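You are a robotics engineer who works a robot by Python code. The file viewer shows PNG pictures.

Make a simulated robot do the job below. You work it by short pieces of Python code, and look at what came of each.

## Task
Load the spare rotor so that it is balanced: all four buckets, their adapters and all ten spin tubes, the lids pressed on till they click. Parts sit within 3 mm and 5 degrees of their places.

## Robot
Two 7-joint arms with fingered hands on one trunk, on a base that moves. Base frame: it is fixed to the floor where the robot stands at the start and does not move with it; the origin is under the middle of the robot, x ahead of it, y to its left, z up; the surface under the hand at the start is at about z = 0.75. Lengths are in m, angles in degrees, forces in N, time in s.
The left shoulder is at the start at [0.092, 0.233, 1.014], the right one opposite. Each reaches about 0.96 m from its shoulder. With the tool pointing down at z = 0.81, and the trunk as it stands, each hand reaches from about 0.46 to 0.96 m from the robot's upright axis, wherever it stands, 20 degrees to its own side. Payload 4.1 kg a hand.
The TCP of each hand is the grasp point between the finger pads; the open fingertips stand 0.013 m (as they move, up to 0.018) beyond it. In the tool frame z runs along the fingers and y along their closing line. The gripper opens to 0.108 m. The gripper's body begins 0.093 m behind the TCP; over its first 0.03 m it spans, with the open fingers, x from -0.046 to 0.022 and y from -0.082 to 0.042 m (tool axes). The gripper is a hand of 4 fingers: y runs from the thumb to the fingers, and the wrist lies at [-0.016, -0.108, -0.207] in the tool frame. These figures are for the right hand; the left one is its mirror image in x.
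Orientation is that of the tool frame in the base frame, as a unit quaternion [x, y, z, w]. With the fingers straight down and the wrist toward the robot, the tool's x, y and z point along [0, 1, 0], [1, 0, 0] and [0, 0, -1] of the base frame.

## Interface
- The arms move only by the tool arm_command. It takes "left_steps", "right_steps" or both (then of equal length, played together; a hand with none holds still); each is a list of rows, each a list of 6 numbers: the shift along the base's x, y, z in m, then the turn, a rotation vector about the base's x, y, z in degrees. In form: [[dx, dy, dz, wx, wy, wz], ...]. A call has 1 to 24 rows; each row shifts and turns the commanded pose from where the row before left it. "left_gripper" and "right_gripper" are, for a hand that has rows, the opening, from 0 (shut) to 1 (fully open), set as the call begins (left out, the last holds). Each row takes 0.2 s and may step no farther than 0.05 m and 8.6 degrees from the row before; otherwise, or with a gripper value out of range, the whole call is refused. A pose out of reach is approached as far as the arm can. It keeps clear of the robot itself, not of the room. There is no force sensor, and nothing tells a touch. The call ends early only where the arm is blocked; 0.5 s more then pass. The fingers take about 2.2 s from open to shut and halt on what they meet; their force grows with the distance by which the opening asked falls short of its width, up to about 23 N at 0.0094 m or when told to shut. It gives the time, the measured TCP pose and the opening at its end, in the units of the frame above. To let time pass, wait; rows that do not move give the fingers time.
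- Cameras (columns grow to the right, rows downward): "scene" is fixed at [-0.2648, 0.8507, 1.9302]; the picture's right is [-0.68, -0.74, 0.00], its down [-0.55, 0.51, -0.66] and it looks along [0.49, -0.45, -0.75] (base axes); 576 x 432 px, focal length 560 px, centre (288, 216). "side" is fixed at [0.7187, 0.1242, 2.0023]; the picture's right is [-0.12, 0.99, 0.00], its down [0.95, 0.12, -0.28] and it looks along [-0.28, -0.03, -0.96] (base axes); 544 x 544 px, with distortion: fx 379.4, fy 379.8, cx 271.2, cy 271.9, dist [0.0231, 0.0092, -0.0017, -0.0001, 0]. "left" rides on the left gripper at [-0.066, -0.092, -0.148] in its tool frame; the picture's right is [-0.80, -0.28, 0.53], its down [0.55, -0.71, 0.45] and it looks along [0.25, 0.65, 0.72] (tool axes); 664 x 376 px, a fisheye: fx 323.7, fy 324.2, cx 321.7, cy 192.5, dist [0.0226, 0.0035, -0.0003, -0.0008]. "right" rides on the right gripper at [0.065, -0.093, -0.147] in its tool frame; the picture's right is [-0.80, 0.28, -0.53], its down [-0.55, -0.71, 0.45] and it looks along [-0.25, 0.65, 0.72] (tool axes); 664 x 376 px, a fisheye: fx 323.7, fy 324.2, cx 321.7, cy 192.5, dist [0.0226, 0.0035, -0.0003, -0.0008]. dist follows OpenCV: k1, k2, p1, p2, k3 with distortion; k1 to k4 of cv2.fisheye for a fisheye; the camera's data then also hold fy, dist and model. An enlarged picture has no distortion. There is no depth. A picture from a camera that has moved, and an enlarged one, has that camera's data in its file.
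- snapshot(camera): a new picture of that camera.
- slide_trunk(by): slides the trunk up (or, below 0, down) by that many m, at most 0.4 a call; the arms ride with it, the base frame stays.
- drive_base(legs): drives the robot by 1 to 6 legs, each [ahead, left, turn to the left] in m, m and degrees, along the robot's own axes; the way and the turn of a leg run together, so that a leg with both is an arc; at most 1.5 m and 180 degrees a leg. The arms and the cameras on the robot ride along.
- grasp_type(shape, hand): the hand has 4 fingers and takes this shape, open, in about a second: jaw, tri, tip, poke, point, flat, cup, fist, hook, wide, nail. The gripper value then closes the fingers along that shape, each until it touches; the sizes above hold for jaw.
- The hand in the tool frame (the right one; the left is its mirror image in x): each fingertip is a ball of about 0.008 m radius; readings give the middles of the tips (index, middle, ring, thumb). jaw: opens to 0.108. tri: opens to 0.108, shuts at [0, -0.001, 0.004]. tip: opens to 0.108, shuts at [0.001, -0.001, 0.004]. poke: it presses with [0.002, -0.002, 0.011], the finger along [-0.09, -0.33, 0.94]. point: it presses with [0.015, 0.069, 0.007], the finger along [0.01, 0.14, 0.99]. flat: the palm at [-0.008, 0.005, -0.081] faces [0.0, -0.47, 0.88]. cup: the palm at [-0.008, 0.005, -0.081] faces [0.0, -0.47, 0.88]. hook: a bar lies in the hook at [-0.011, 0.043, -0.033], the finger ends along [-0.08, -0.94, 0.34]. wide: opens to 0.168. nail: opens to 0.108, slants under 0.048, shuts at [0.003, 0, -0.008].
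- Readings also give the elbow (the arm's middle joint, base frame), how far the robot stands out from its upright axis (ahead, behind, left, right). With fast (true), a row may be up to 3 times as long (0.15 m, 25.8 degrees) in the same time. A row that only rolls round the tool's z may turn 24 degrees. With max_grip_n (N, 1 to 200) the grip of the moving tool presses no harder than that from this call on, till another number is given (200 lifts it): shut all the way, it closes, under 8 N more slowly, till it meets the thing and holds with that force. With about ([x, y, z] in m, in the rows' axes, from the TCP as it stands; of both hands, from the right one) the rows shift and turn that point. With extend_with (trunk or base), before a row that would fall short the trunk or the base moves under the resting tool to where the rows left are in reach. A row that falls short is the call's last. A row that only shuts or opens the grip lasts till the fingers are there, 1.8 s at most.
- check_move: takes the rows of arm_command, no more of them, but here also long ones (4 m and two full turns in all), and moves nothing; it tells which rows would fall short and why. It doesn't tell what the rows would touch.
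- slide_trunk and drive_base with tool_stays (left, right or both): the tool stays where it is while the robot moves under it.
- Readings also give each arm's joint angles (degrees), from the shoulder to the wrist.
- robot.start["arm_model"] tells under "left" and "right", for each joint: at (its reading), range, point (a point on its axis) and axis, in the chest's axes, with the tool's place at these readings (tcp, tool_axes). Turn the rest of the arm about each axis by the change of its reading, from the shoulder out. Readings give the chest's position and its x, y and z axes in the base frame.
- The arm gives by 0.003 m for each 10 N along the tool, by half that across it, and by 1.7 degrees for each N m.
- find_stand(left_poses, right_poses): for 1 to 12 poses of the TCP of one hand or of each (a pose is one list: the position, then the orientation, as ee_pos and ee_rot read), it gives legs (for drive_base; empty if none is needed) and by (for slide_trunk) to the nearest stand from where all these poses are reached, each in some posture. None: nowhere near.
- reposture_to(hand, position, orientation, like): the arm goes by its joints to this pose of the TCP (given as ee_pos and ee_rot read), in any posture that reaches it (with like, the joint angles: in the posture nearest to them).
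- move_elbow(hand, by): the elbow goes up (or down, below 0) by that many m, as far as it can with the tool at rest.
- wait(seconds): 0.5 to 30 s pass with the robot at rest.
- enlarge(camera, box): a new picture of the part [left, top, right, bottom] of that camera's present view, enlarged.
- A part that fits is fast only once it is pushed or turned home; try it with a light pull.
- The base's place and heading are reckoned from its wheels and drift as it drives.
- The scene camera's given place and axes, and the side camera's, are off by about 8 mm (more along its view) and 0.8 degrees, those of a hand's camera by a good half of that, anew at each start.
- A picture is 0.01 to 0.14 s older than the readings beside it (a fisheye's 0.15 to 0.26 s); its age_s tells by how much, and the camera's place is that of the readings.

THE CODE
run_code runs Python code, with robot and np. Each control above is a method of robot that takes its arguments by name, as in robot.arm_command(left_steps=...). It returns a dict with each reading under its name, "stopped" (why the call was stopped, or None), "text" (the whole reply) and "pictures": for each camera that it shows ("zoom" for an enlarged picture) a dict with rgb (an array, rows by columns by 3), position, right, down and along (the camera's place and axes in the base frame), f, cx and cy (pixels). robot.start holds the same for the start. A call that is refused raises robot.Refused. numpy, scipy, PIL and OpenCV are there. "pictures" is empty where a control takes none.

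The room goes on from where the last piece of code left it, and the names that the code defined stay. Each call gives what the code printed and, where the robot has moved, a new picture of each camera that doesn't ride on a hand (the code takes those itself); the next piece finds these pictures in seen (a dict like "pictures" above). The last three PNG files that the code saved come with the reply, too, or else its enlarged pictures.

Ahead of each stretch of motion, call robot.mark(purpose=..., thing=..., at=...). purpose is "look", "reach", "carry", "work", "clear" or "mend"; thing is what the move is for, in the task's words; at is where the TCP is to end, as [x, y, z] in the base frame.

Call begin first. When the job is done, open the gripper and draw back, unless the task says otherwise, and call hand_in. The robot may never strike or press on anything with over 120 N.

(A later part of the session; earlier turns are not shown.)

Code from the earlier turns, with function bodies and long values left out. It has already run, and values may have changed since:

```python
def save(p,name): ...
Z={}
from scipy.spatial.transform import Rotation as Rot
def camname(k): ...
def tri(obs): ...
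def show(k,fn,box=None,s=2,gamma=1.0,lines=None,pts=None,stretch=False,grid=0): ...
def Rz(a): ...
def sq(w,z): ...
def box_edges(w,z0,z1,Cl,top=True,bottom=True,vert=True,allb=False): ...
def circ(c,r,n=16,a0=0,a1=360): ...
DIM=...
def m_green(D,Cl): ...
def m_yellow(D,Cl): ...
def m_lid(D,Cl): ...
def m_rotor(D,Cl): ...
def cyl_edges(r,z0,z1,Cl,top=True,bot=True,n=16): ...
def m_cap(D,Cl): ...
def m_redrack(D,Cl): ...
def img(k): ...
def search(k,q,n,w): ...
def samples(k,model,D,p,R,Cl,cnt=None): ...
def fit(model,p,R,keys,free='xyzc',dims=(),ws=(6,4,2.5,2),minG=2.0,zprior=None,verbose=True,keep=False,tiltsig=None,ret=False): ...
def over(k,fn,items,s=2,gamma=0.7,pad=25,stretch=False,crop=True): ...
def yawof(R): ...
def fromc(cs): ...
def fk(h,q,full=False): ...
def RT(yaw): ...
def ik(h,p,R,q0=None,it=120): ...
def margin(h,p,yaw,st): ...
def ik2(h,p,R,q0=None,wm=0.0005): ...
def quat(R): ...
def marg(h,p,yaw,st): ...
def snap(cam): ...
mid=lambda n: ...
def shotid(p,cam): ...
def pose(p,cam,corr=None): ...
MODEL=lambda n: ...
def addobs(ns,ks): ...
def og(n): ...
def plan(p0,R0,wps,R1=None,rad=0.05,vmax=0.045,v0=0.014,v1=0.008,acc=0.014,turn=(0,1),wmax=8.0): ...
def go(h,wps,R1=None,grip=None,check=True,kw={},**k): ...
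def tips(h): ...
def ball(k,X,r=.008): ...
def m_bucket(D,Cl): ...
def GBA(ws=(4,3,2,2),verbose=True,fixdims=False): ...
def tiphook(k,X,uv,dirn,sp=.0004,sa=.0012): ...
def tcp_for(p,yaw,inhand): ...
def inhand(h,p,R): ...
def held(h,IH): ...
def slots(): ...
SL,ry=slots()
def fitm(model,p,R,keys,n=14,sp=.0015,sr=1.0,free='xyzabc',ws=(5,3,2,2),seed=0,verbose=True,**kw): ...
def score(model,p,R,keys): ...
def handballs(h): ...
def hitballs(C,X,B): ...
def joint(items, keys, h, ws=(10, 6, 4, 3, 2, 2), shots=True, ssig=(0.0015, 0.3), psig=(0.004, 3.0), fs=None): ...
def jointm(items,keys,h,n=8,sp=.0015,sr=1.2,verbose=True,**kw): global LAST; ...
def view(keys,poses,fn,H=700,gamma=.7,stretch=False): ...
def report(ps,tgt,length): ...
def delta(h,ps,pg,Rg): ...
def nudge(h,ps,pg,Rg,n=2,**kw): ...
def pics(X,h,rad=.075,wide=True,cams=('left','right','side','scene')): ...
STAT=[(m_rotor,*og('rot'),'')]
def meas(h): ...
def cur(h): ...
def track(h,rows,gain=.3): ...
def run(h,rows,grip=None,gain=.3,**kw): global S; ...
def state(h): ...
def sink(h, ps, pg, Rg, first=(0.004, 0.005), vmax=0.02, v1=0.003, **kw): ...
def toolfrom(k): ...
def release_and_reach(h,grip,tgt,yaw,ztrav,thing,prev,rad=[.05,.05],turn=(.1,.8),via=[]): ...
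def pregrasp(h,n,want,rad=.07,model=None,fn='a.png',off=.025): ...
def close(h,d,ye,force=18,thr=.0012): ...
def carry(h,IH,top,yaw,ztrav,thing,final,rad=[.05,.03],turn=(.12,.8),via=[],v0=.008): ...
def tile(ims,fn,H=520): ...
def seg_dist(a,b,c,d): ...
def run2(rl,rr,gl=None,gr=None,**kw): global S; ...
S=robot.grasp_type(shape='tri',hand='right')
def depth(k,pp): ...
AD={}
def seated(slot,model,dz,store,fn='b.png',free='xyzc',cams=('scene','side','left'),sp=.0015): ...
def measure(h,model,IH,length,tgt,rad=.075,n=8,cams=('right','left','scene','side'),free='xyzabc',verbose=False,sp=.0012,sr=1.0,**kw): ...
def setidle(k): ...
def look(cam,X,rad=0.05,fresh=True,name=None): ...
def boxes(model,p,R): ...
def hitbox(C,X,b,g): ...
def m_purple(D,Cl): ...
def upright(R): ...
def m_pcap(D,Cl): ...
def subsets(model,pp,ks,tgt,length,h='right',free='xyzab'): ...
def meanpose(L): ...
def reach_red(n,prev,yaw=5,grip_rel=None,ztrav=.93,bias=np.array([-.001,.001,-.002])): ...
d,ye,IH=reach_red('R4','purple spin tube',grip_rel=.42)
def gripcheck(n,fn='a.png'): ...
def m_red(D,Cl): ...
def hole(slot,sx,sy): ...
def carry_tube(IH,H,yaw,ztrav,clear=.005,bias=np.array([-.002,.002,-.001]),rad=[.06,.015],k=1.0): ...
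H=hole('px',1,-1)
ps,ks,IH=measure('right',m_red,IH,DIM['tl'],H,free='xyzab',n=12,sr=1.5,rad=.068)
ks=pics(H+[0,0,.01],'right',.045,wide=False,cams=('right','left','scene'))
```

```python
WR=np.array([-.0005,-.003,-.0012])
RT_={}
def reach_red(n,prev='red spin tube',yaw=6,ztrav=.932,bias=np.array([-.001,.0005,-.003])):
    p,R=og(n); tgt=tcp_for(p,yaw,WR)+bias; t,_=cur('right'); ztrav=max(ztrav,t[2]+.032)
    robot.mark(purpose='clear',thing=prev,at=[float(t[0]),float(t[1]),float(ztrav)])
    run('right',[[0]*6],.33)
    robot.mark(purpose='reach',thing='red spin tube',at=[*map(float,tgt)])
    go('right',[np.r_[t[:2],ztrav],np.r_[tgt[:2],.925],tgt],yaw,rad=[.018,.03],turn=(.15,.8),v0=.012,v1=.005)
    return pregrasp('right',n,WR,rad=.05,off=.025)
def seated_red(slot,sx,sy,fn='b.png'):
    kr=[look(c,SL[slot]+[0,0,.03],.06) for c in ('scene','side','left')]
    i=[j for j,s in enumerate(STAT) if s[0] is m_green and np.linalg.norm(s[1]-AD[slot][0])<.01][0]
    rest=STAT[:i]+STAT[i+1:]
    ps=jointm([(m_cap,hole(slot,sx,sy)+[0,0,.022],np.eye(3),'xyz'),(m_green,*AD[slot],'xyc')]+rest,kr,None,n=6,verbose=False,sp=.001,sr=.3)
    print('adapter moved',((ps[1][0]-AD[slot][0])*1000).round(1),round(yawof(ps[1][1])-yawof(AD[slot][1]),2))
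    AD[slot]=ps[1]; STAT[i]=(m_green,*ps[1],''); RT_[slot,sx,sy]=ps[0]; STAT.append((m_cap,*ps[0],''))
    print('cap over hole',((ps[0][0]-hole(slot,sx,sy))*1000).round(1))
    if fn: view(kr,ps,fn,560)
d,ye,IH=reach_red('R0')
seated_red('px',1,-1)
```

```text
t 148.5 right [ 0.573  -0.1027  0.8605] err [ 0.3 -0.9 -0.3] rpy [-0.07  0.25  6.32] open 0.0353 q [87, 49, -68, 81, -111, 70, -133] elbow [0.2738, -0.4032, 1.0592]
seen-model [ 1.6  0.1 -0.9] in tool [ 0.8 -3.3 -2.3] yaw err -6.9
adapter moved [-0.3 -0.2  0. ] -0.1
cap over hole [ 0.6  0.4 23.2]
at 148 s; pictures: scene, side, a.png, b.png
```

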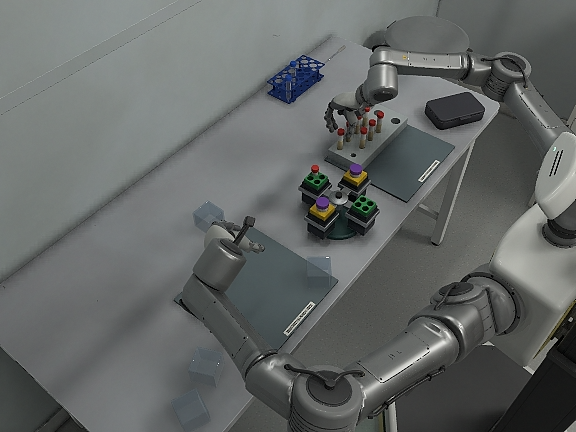

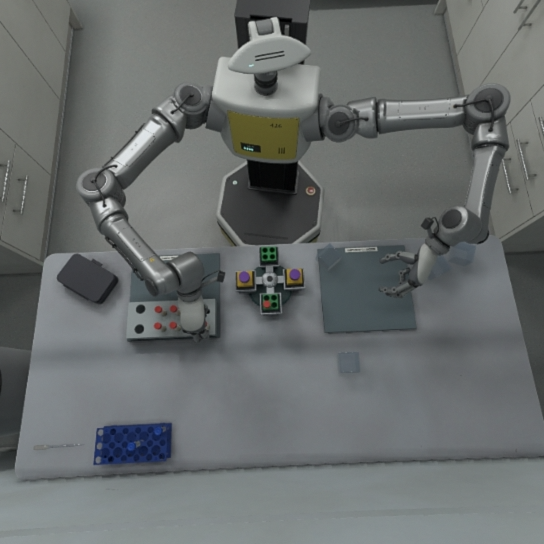

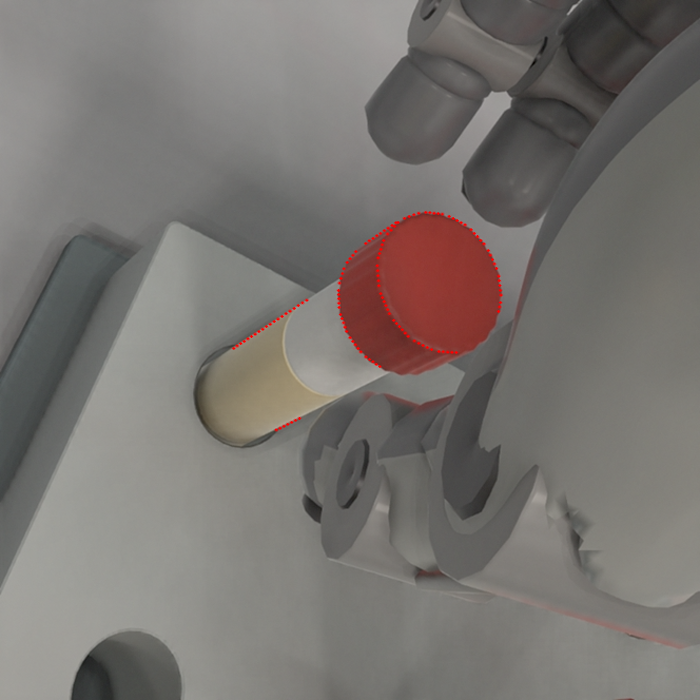

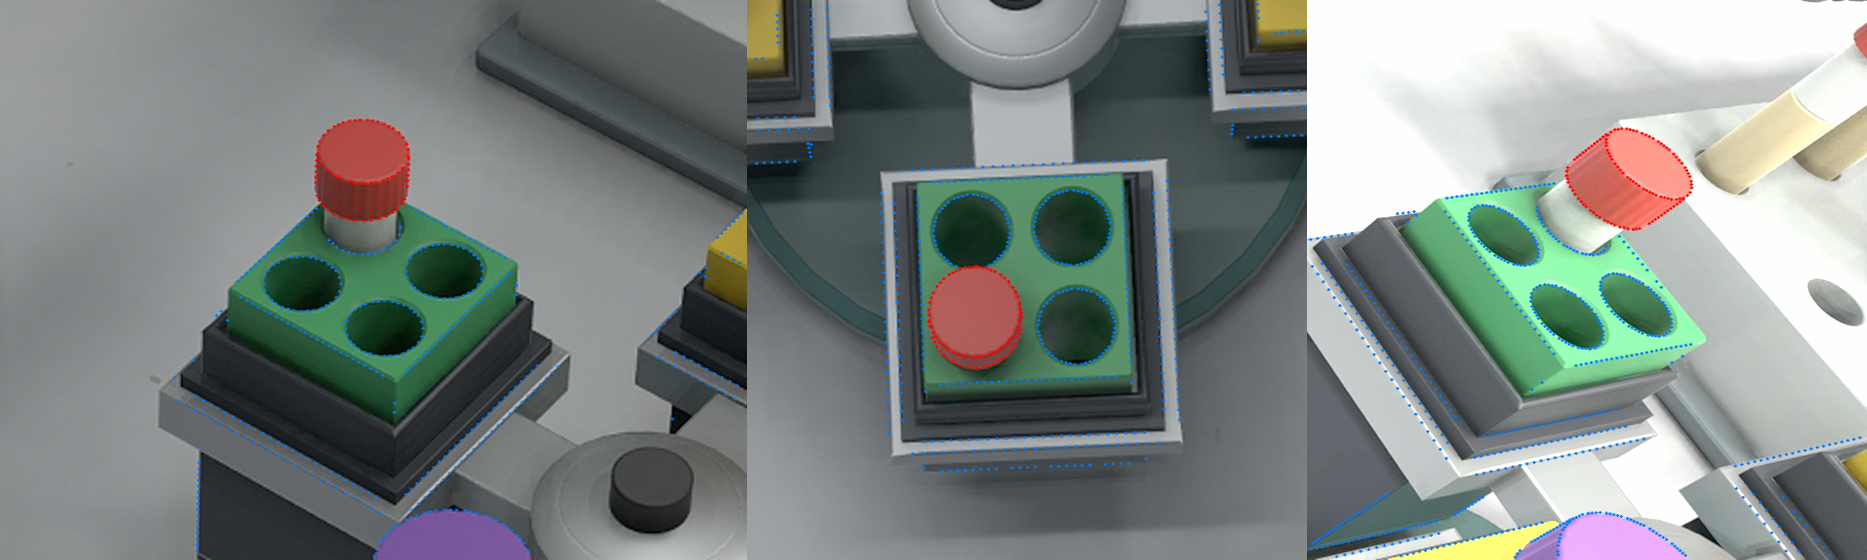

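```python
DIM['tl']=.1027
def fetch(n,slot,sx,sy,d,away,bias,clear=.010):
    global H,ps,ks,IH
    close('right',d*[.8,.8,.7],0,force=8,thr=.002)
    IH=gripcheck(n,None); f=np.array(S['right_fingertips']); print(f[[0,1,3]].tolist())
    if not(.009<S['right_opening']<.022) or abs(IH[0][0])>.004 or IH[0][2]>.002: raise RuntimeError('grip looks odd')
    H=hole(slot,sx,sy)
    carry_tube(IH,H,ry,1.014,clear=clear,bias=np.array(bias)+Rz(ry)@np.r_[away,0],rad=[.06,.012])
    ps,ks,IH=measure('right',m_red,IH,DIM['tl'],H,free='xyzab',n=10,sr=1.3,rad=.07)
    view(ks[:3],ps,'a.png')
fetch('R0','px',1,1,d,[0,.001],[-.0015,.001,0])
```

```text
t 150.0 right [ 0.5735 -0.1025  0.8605] err [ 0.7 -0.4 -0.2] rpy [-0.07  0.25  6.32] open 0.0118 q [87, 49, -68, 81, -111, 70, -133] elbow [0.2738, -0.4032, 1.0592]
in hand [ 0.8 -5.  -2.9] [ 0.1 -0.3 -0. ]
[[0.0102, 0.0107, 0.0048], [-0.0094, 0.0125, 0.0055], [-0.0003, -0.017, 0.0028]]
t 153.0 right [0.4902 0.102  0.9745] err [-1.8 -0.1 -2. ] rpy [ 0.16 -0.01  9.73] open 0.0117 q [104, 30, -67, 76, -107, 83, -121] elbow [0.2942, -0.253, 1.1392]
top-target [  0.7   0.8 113.4] bottom-target [-0.9  2.3 10.8] rpy [0.88 0.88 3.38]
  in hand [ 0.5 -3.2 -2.3] true-cmd [ 1.1 -1.2  2. ]
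at 153 s; pictures: scene, side, a.png
```

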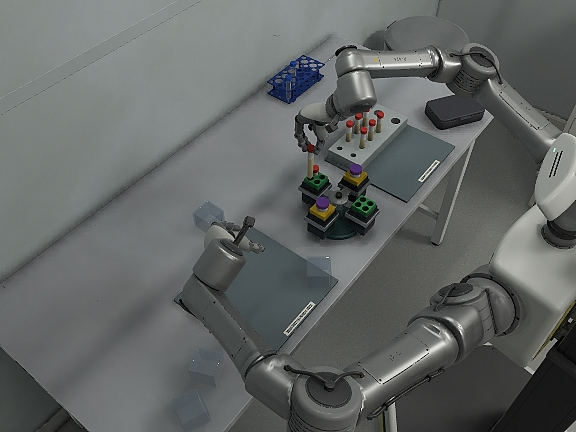

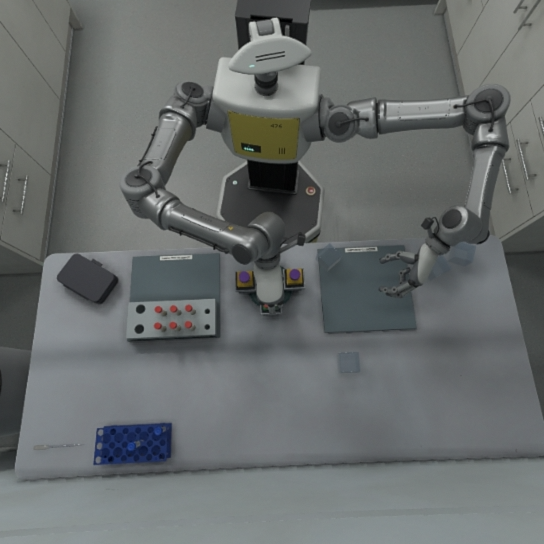

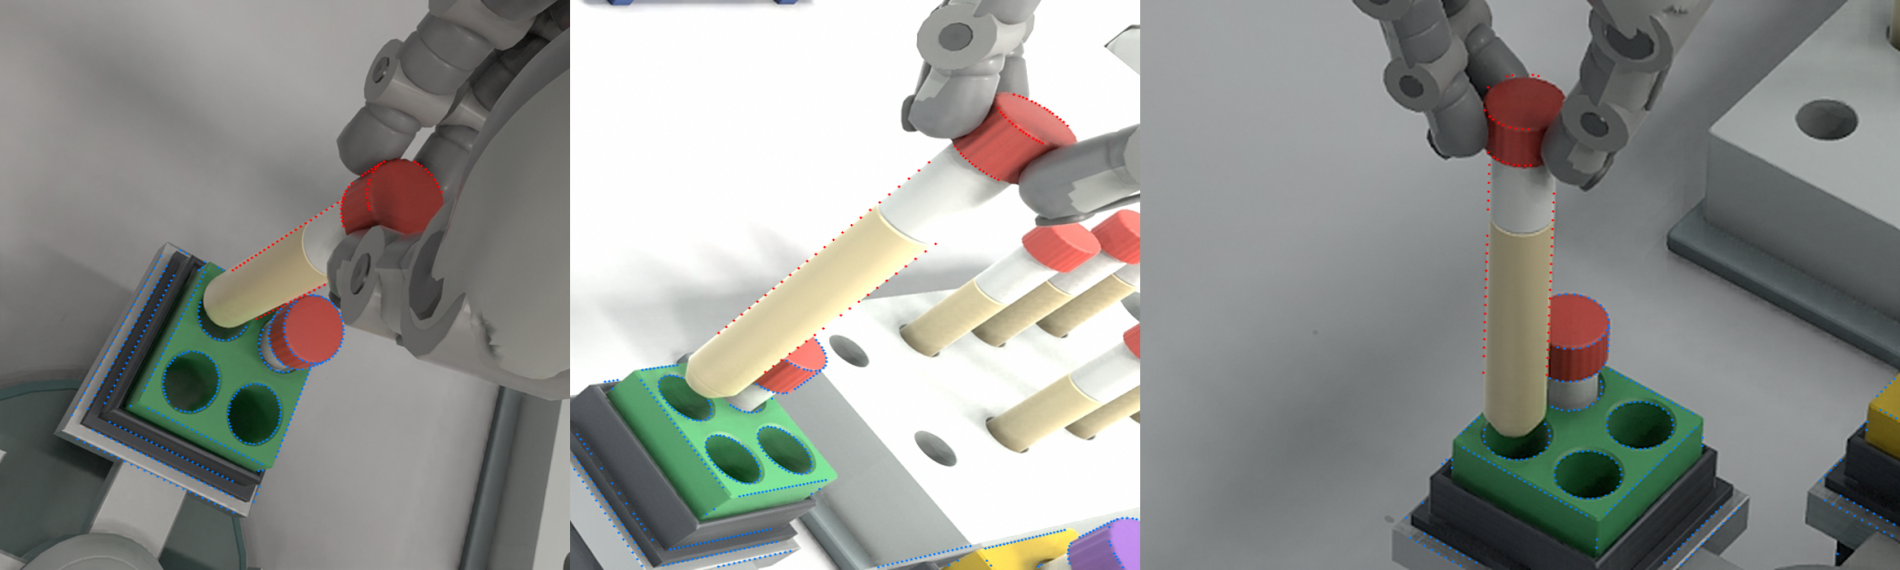

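```python
OPEN_T=np.array([[.009,.026,.0045],[-.0097,.026,.004],[-.002,-.0255,.003]])
def stop_height(slot,H,ps,IH):
    Rg=upright(ps[0][1]); Rt=Rg@IH[1].T; f=np.array(S['right_fingertips'])[[0,1,3]]
    F=np.concatenate([f+(OPEN_T-f)*s for s in(0,.33,.66,1)]); rel=(F-IH[0])@Rt.T
    for hgt in np.arange(.0238,.045,.0005):
        ok=True
        for (s,_,_),(c,_) in RT_.items():
            if s!=slot: continue
            v=H+[0,0,hgt]+rel-c; dr=np.maximum(np.hypot(v[:,0],v[:,1])-DIM['cr'],0); dz=np.maximum(v[:,2],0)
            ok&=bool((np.hypot(dr,dz)>.0085).all())
        if ok: return hgt
def insert(slot):
    hgt=stop_height(slot,H,ps,IH); print('stop at',hgt)
    sink('right',ps[0],H+[0,0,hgt],upright(ps[0][1]),first=(.003,.004,.005,.006))
    kk=pics(H+[0,0,.02],'right',.045,wide=False,cams=('right','left','scene'))
    tile([show(k,None,s=1,gamma=.7) for k in kk],'a.png')
insert('px')
```

```text
stop at 0.0238
t 155.3 right [0.4896 0.1016 0.8859] err [-1.2  0.4 -0.3] rpy [-0.7  -0.59  9.73] open 0.0116 q [98, 29, -70, 81, -114, 79, -115] elbow [0.3067, -0.2607, 1.0942]
at 155 s; pictures: scene, side, a.png
```

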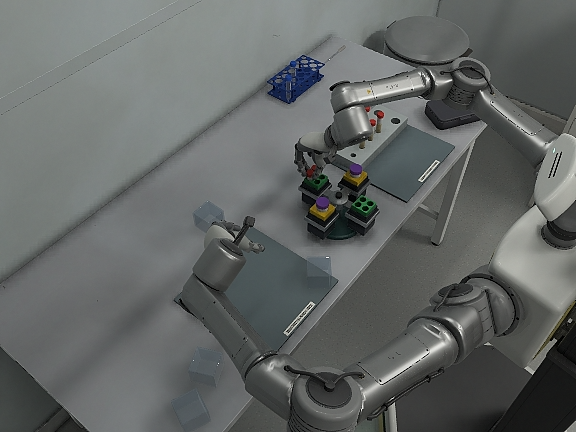

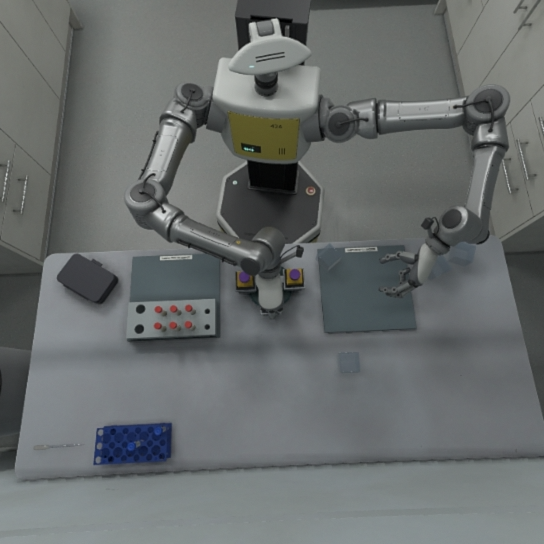

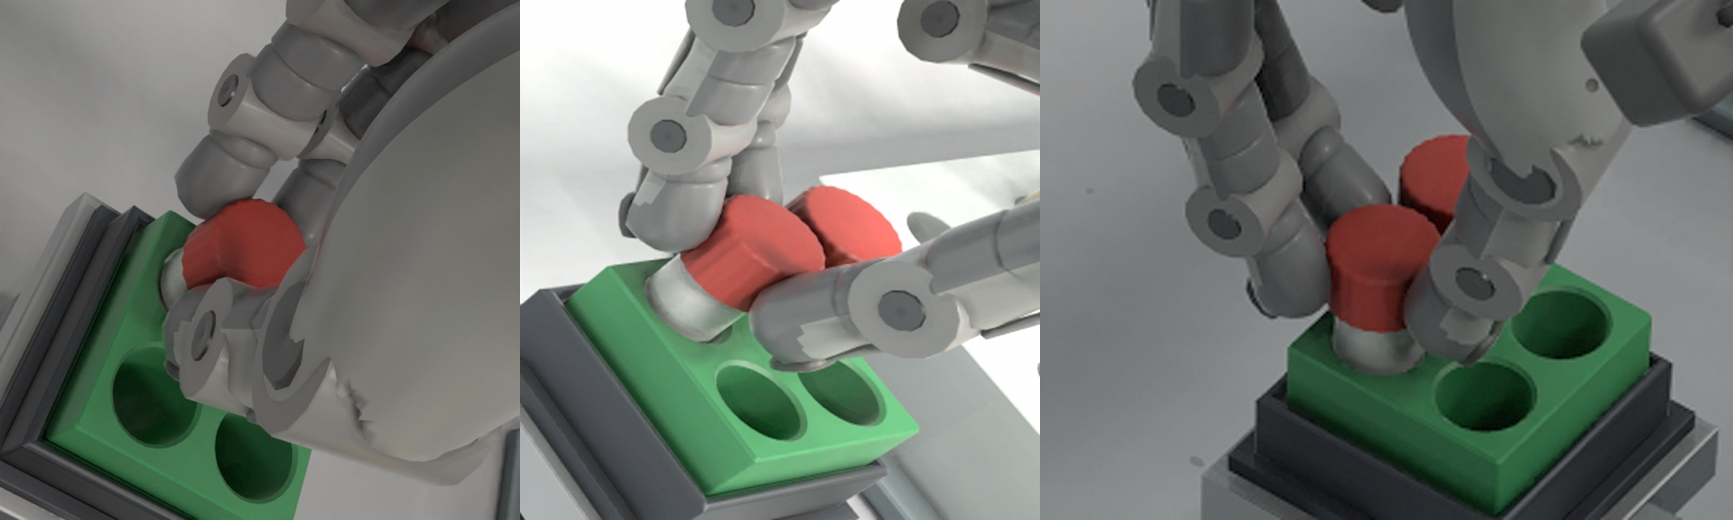

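```python
WR=np.array([0,-.0035,-.0006])
d,ye,IH=reach_red('R5',bias=np.array([-.0005,.001,-.002]))
seated_red('px',1,1)
```

```text
t 159.1 right [ 0.5338 -0.1565  0.8635] err [ 1.4 -1.2  1.1] rpy [ 0.08 -0.09  6.16] open 0.0352 q [85, 59, -68, 92, -109, 69, -131] elbow [0.237, -0.4618, 1.0689]
seen-model [ 0.5 -0.4 -1.7] in tool [ 0.1 -5.   0.4] yaw err -10.5
adapter moved [0.1 0.  0. ] -0.23
cap over hole [ 0.2 -0.  23.3]
at 159 s; pictures: scene, side, a.png, b.png
```

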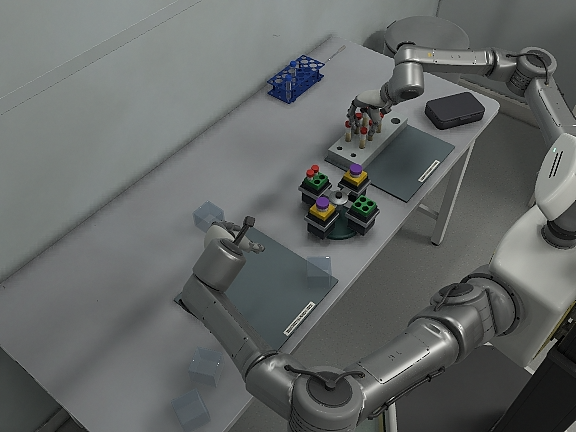

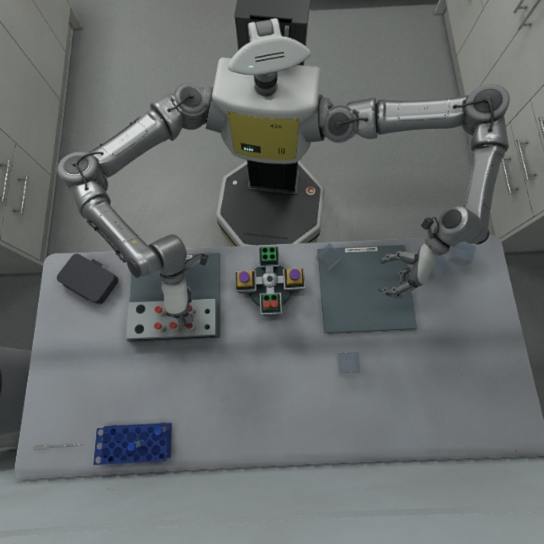

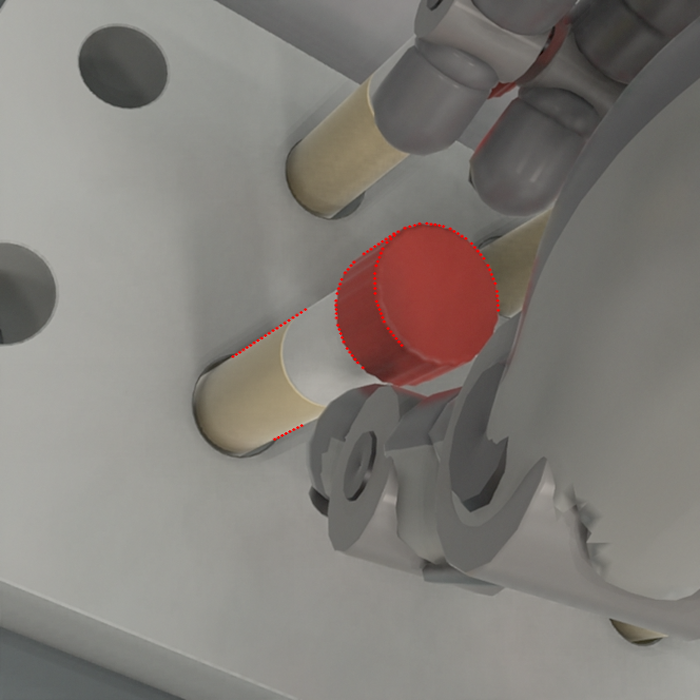

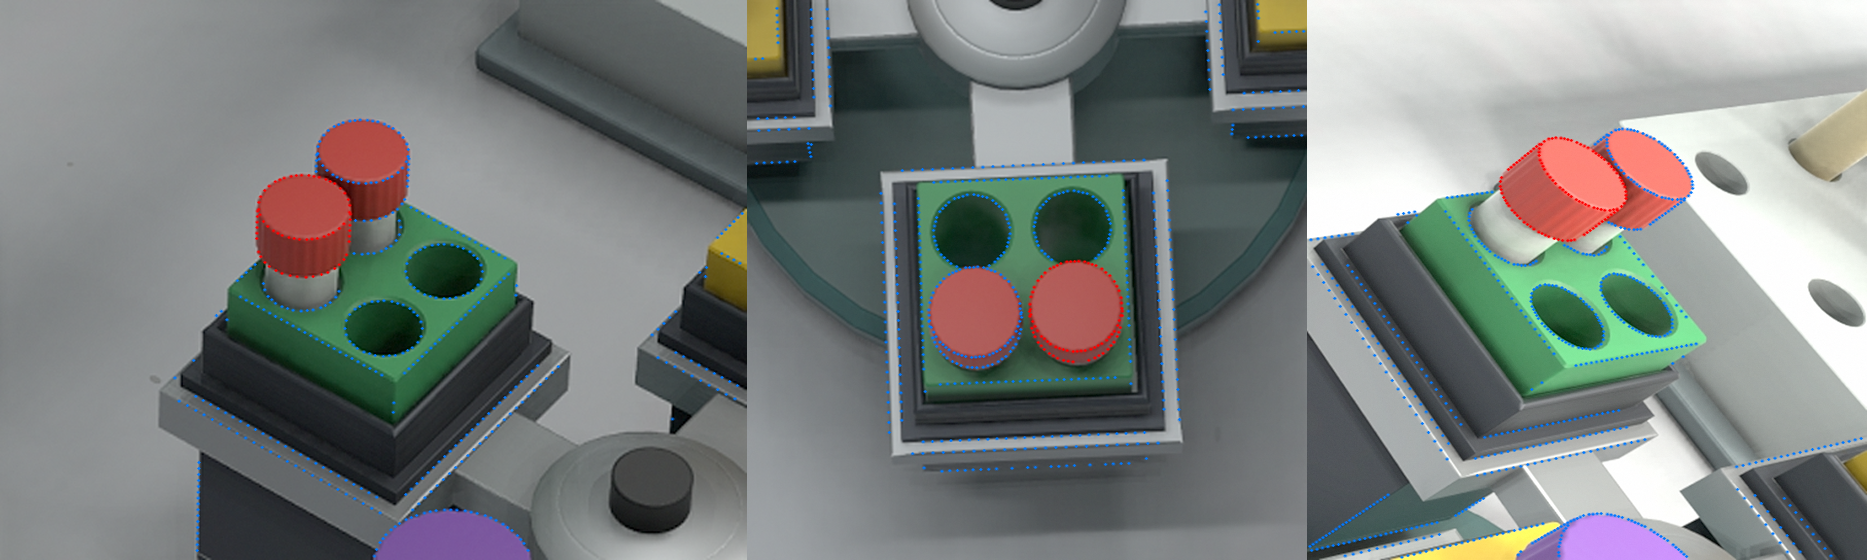

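```python
fetch('R5','px',-1,-1,d,[-.001,0],[-.0015,.001,0])
```

```text
t 160.6 right [ 0.5339 -0.1563  0.8636] err [ 1.1 -0.6  0.9] rpy [ 0.08 -0.09  6.16] open 0.0126 q [85, 59, -68, 92, -109, 69, -131] elbow [0.237, -0.4618, 1.0689]
in hand [ 1.1 -5.4 -0.5] [-0.2  0.3  0. ]
[[0.0093, 0.0109, 0.0041], [-0.0105, 0.0127, 0.0036], [-0.0003, -0.0182, 0.0026]]
t 163.5 right [0.4749 0.0767 0.979 ] err [1.6 1.7 0.1] rpy [ 0.3  -0.35  9.65] open 0.0101 q [105, 35, -68, 82, -106, 83, -118] elbow [0.2871, -0.285, 1.1426]
top-target [  1.5   1.3 113.8] bottom-target [ 2.7  2.6 11.1] rpy [ 0.64 -0.71  3.62]
  in hand [ 1.3 -3.7 -0.6] true-cmd [ 1.8 -0.5  1. ]
at 164 s; pictures: scene, side, a.png
```

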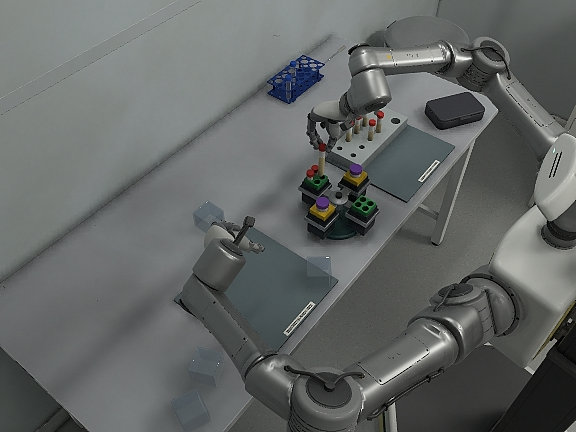

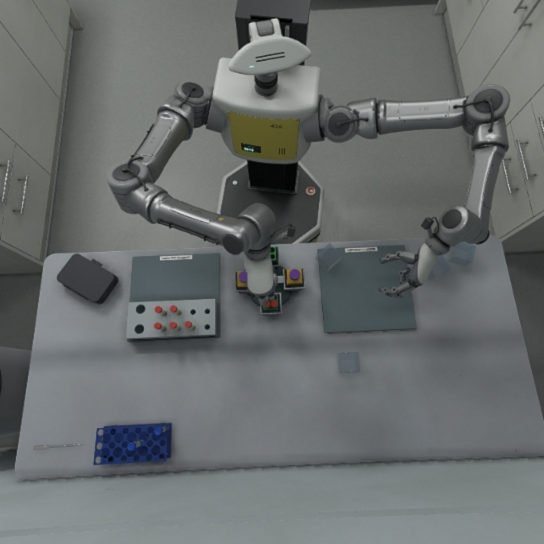

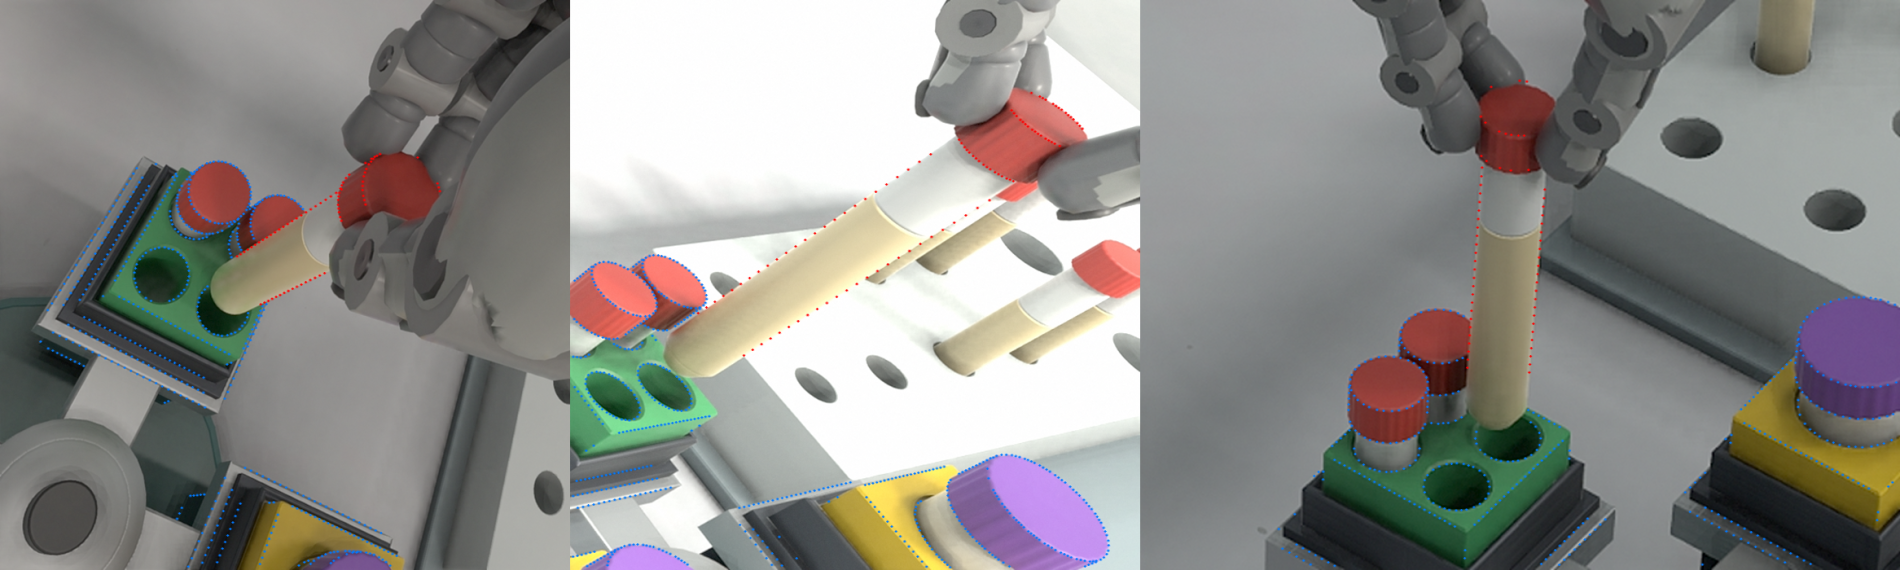

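```python
insert('px')
```

```text
stop at 0.037300000000000014
t 165.8 right [0.4723 0.073  0.9038] err [ 0.  -1.2  1.4] rpy [-0.13  0.34  9.65] open 0.0102 q [100, 34, -71, 87, -110, 80, -114] elbow [0.3044, -0.2876, 1.1118]
at 166 s; pictures: scene, side, a.png
```

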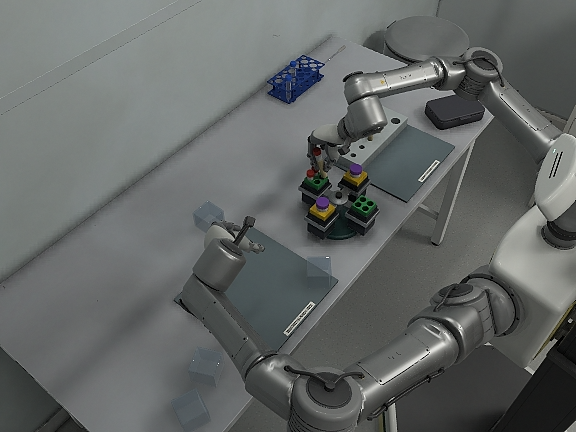

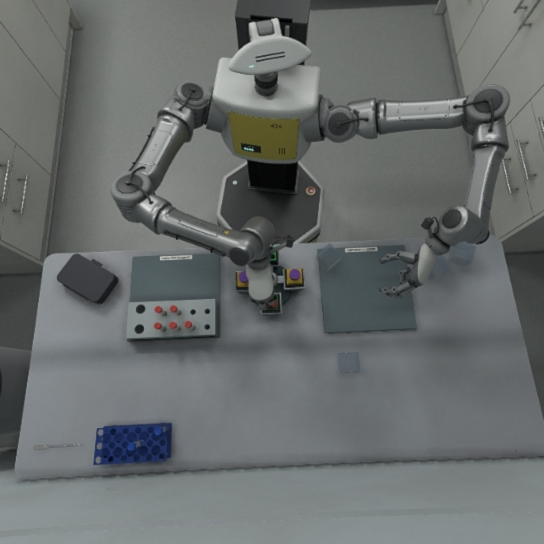

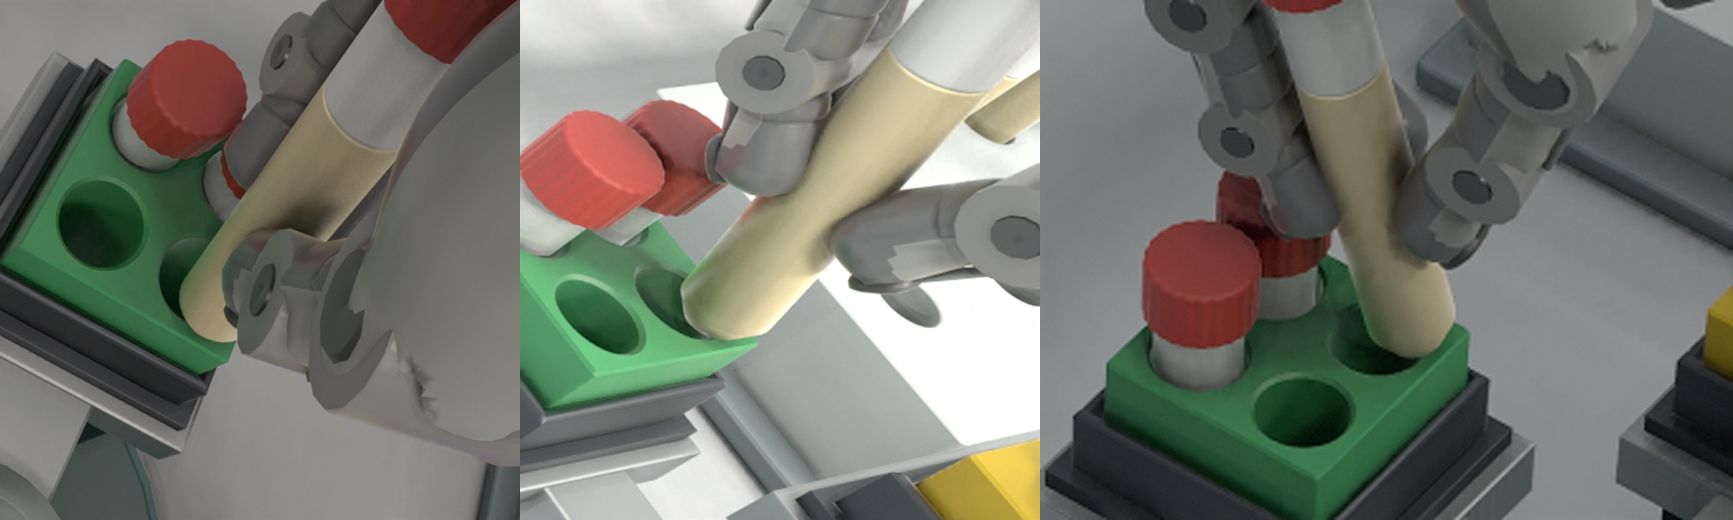

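```python
print(S['right_fingertips'],S['right_opening'])
ks=pics(H+[0,0,.05],'right',.075,cams=('right','left','scene','side'))
tile([show(k,None,s=1,gamma=.7) for k in ks[:2]],'a.png',800); tile([show(k,None,s=1.5,gamma=.7) for k in ks[2:4]],'b.png',700)
save(Z[snap('right')],'c.png'); print(ks)
```

```text
[[0.0094, 0.0088, 0.0039], [-0.0111, 0.0072, 0.0033], [-0.0276, -0.0042, -0.0712], [0.0011, -0.0115, 0.0023]] 0.0102
['r_219', 'l_220', 'sc_221', 'si_222', 'r_223', 'l_224']
at 166 s; pictures: a.png, b.png, c.png
```

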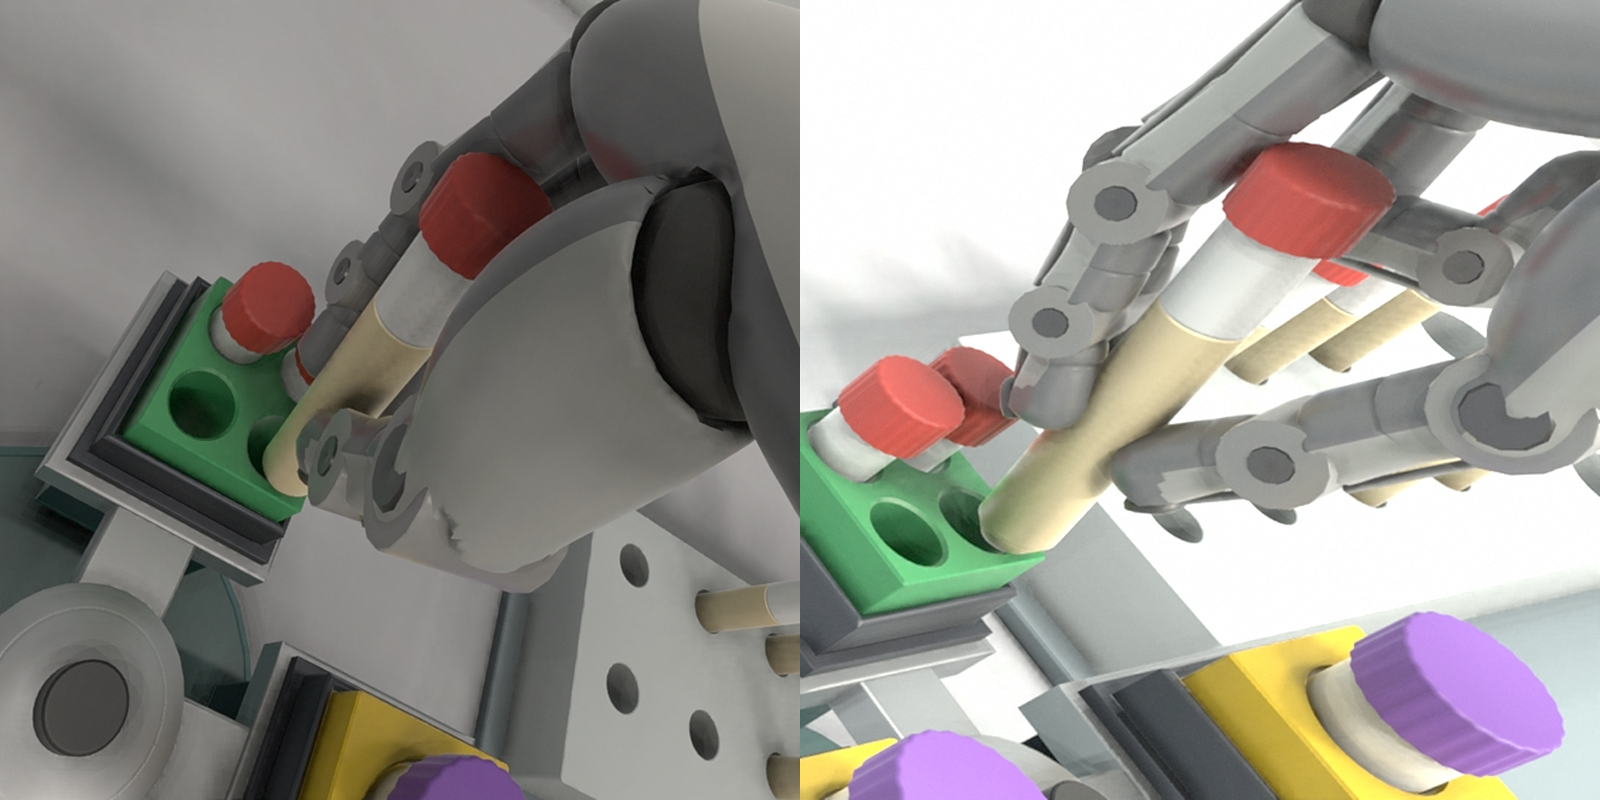

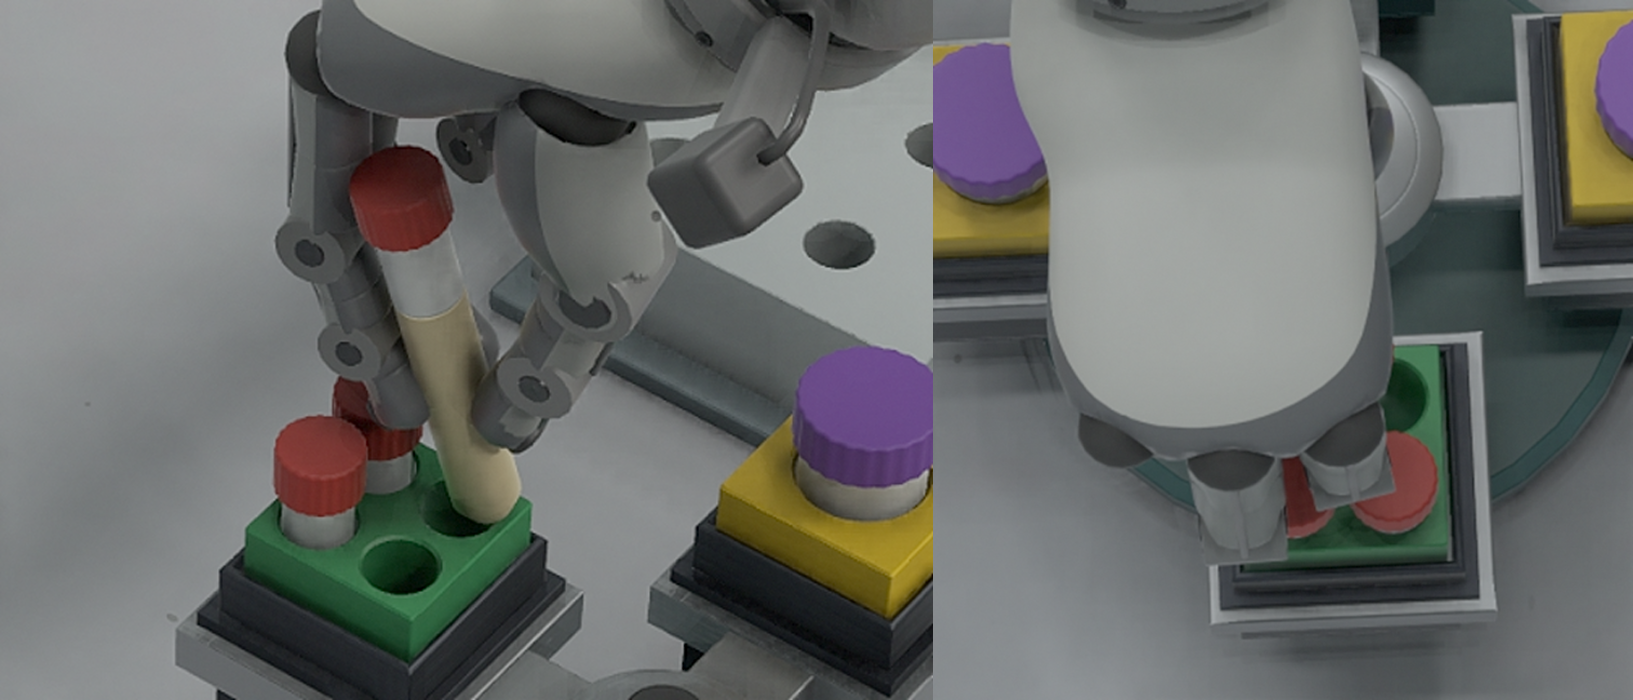

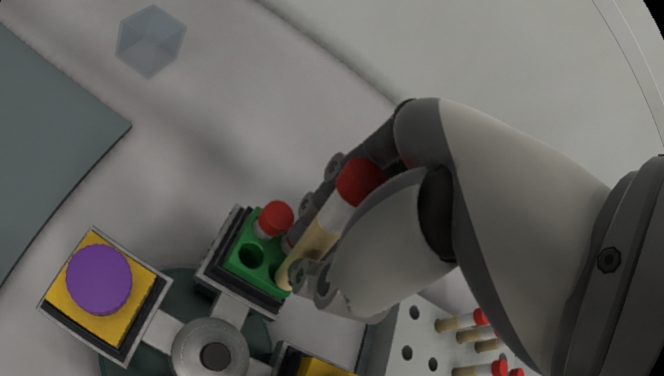

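```python
def m_none(D,Cl): return [(np.array([9,9,9.]),np.array([9,9,9.01]))]
jointm([(m_none,np.zeros(3),np.eye(3),'')]+STAT,[k for k in ks if camname(k) in('left','right')],'right',n=2,verbose=False)
top,e1=tri([('l_220',522*.83,172*.83),('sc_221',399/1.62,178/1.62)]); bot,e2=tri([('l_220',207*.83,535*.83),('sc_221',490/1.62,503/1.62)])
print(top,e1,bot,e2,np.linalg.norm(top-bot))
z=(top-bot)/np.linalg.norm(top-bot); ax=np.cross([0,0,1],z); Rq=Rot.from_rotvec(ax/np.linalg.norm(ax)*np.arccos(z[2])).as_matrix()
_hb=handballs
def handballs_tips(h): return [(x,.009) for x in tips(h)]
handballs=handballs_tips
ps=jointm([(m_red,top,Rq,'xyzab')]+STAT,ks,'right',n=10); report(ps[0],H,DIM['tl'])
handballs=_hb
t,Rt=toolfrom(ks[0]); IH=(Rt.T@(ps[0][0]-t),Rt.T@ps[0][1]); print('top in tool',IH[0],'axis',IH[1][:,2],'bottom in tool',IH[0]-IH[1][:,2]*DIM['tl'],'true-cmd',t-cur('right')[0])
view(ks[:3],ps,'a.png')
```

```text
[0.4814 0.0874 0.9671] [np.float64(0.6), np.float64(0.6)] [0.4667 0.0679 0.8671] [np.float64(0.1), np.float64(0.1)] 0.10295329092645873
  score 0.632 [0.4798 0.0895 0.9685] [-11.61   7.83  -0.87]
  score 0.632 [0.4798 0.0895 0.9685] [-11.62   7.85  -0.87]
  score 0.632 [0.4798 0.0895 0.9685] [-11.61   7.85  -0.87]
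   [('r_219', 0, 0.62, 135), ('r_219', 1, 0.64, 93), ('r_219', 2, 0.77, 118), ('r_219', 5, 0.58, 34), ('r_219', 7, 0.49, 45), ('r_219', 8, 0.61, 129), ('r_219', 11, 0.58, 40), ('r_219', 12, 0.24, 6), ('r_219', 13, 0.81, 56), ('l_220', 0, 0.66, 136), ('l_220', 1, 0.61, 61), ('l_220', 2, 0.66, 54), ('l_220', 5, 0.5, 23), ('l_220', 6, 0.93, 14), ('l_220', 7, 0.61, 79), ('l_220', 8, 0.63, 145), ('l_220', 10, 0.63, 53), ('l_220', 11, 0.76, 133), ('l_220', 12, 0.78, 36), ('l_220', 13, 0.76, 77), ('sc_221', 0, 0.72, 94), ('sc_221', 1, 0.65, 60), ('sc_221', 2, 0.73, 35), ('sc_221', 5, 0.77, 33), ('sc_221', 7, 0.58, 69), ('sc_221', 8, 0.67, 114), ('sc_221', 11, 0.78, 63), ('sc_221', 12, 0.6, 27), ('sc_221', 13, 0.69, 56), ('si_222', 0, 0.11, 72), ('si_222', 1, 0.45, 172), ('si_222', 2, 0.56, 94), ('si_222', 3, 0.33, 17), ('si_222', 4, 0.77, 44), ('si_222', 5, 0.26, 64), ('si_222', 6, 0.58, 41), ('si_222', 7, 0.27, 77), ('si_222', 8, 0.51, 83), ('si_222', 10, 0.63, 38), ('si_222', 11, 0.29, 87), ('si_222', 12, 0.31, 60), ('si_222', 13, 0.63, 68), ('r_223', 0, 0.64, 104), ('r_223', 1, 0.67, 254), ('r_223', 2, 0.81, 103), ('r_223', 3, 0.65, 67), ('r_223', 4, 0.72, 47), ('r_223', 5, 0.67, 93), ('r_223', 6, 0.48, 88), ('r_223', 7, 0.59, 93), ('r_223', 8, 0.64, 92), ('r_223', 9, 0.64, 31), ('r_223', 10, 0.62, 132), ('r_223', 11, 0.72, 97), ('r_223', 12, 0.24, 4), ('r_223', 13, 0.8, 44), ('l_224', 0, 0.7, 33), ('l_224', 1, 0.65, 253), ('l_224', 2, 0.65, 144), ('l_224', 3, 0.55, 139), ('l_224', 4, 0.8, 153), ('l_224', 5, 0.67, 88), ('l_224', 6, 0.49, 94), ('l_224', 7, 0.67, 80), ('l_224', 8, 0.73, 97), ('l_224', 9, 0.66, 202), ('l_224', 10, 0.85, 89), ('l_224', 11, 0.85, 74), ('l_224', 12, 0.79, 21), ('l_224', 13, 0.83, 46)]
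   shots {'left': ([0.1, -1.1, 3.7], [0.45, 0.13, -0.03]), 'right': ([0.8, -1.9, 2.0], [-0.09, -0.12, -0.06])} sd [0.0001 0.0001 0.0001 0.0016 0.0019 0.0001]
top-target [  9.6  15.2 101.8] bottom-target [-4.5 -5.3  2.2] rpy [-11.61   7.83  -0.87]
top in tool [ 0.0155  0.0086 -0.0622] axis [ 0.1715  0.1627 -0.9717] bottom in tool [-0.0021 -0.0081  0.0376] true-cmd [ 0.0014 -0.0012  0.0036]
at 166 s; pictures: a.png
```

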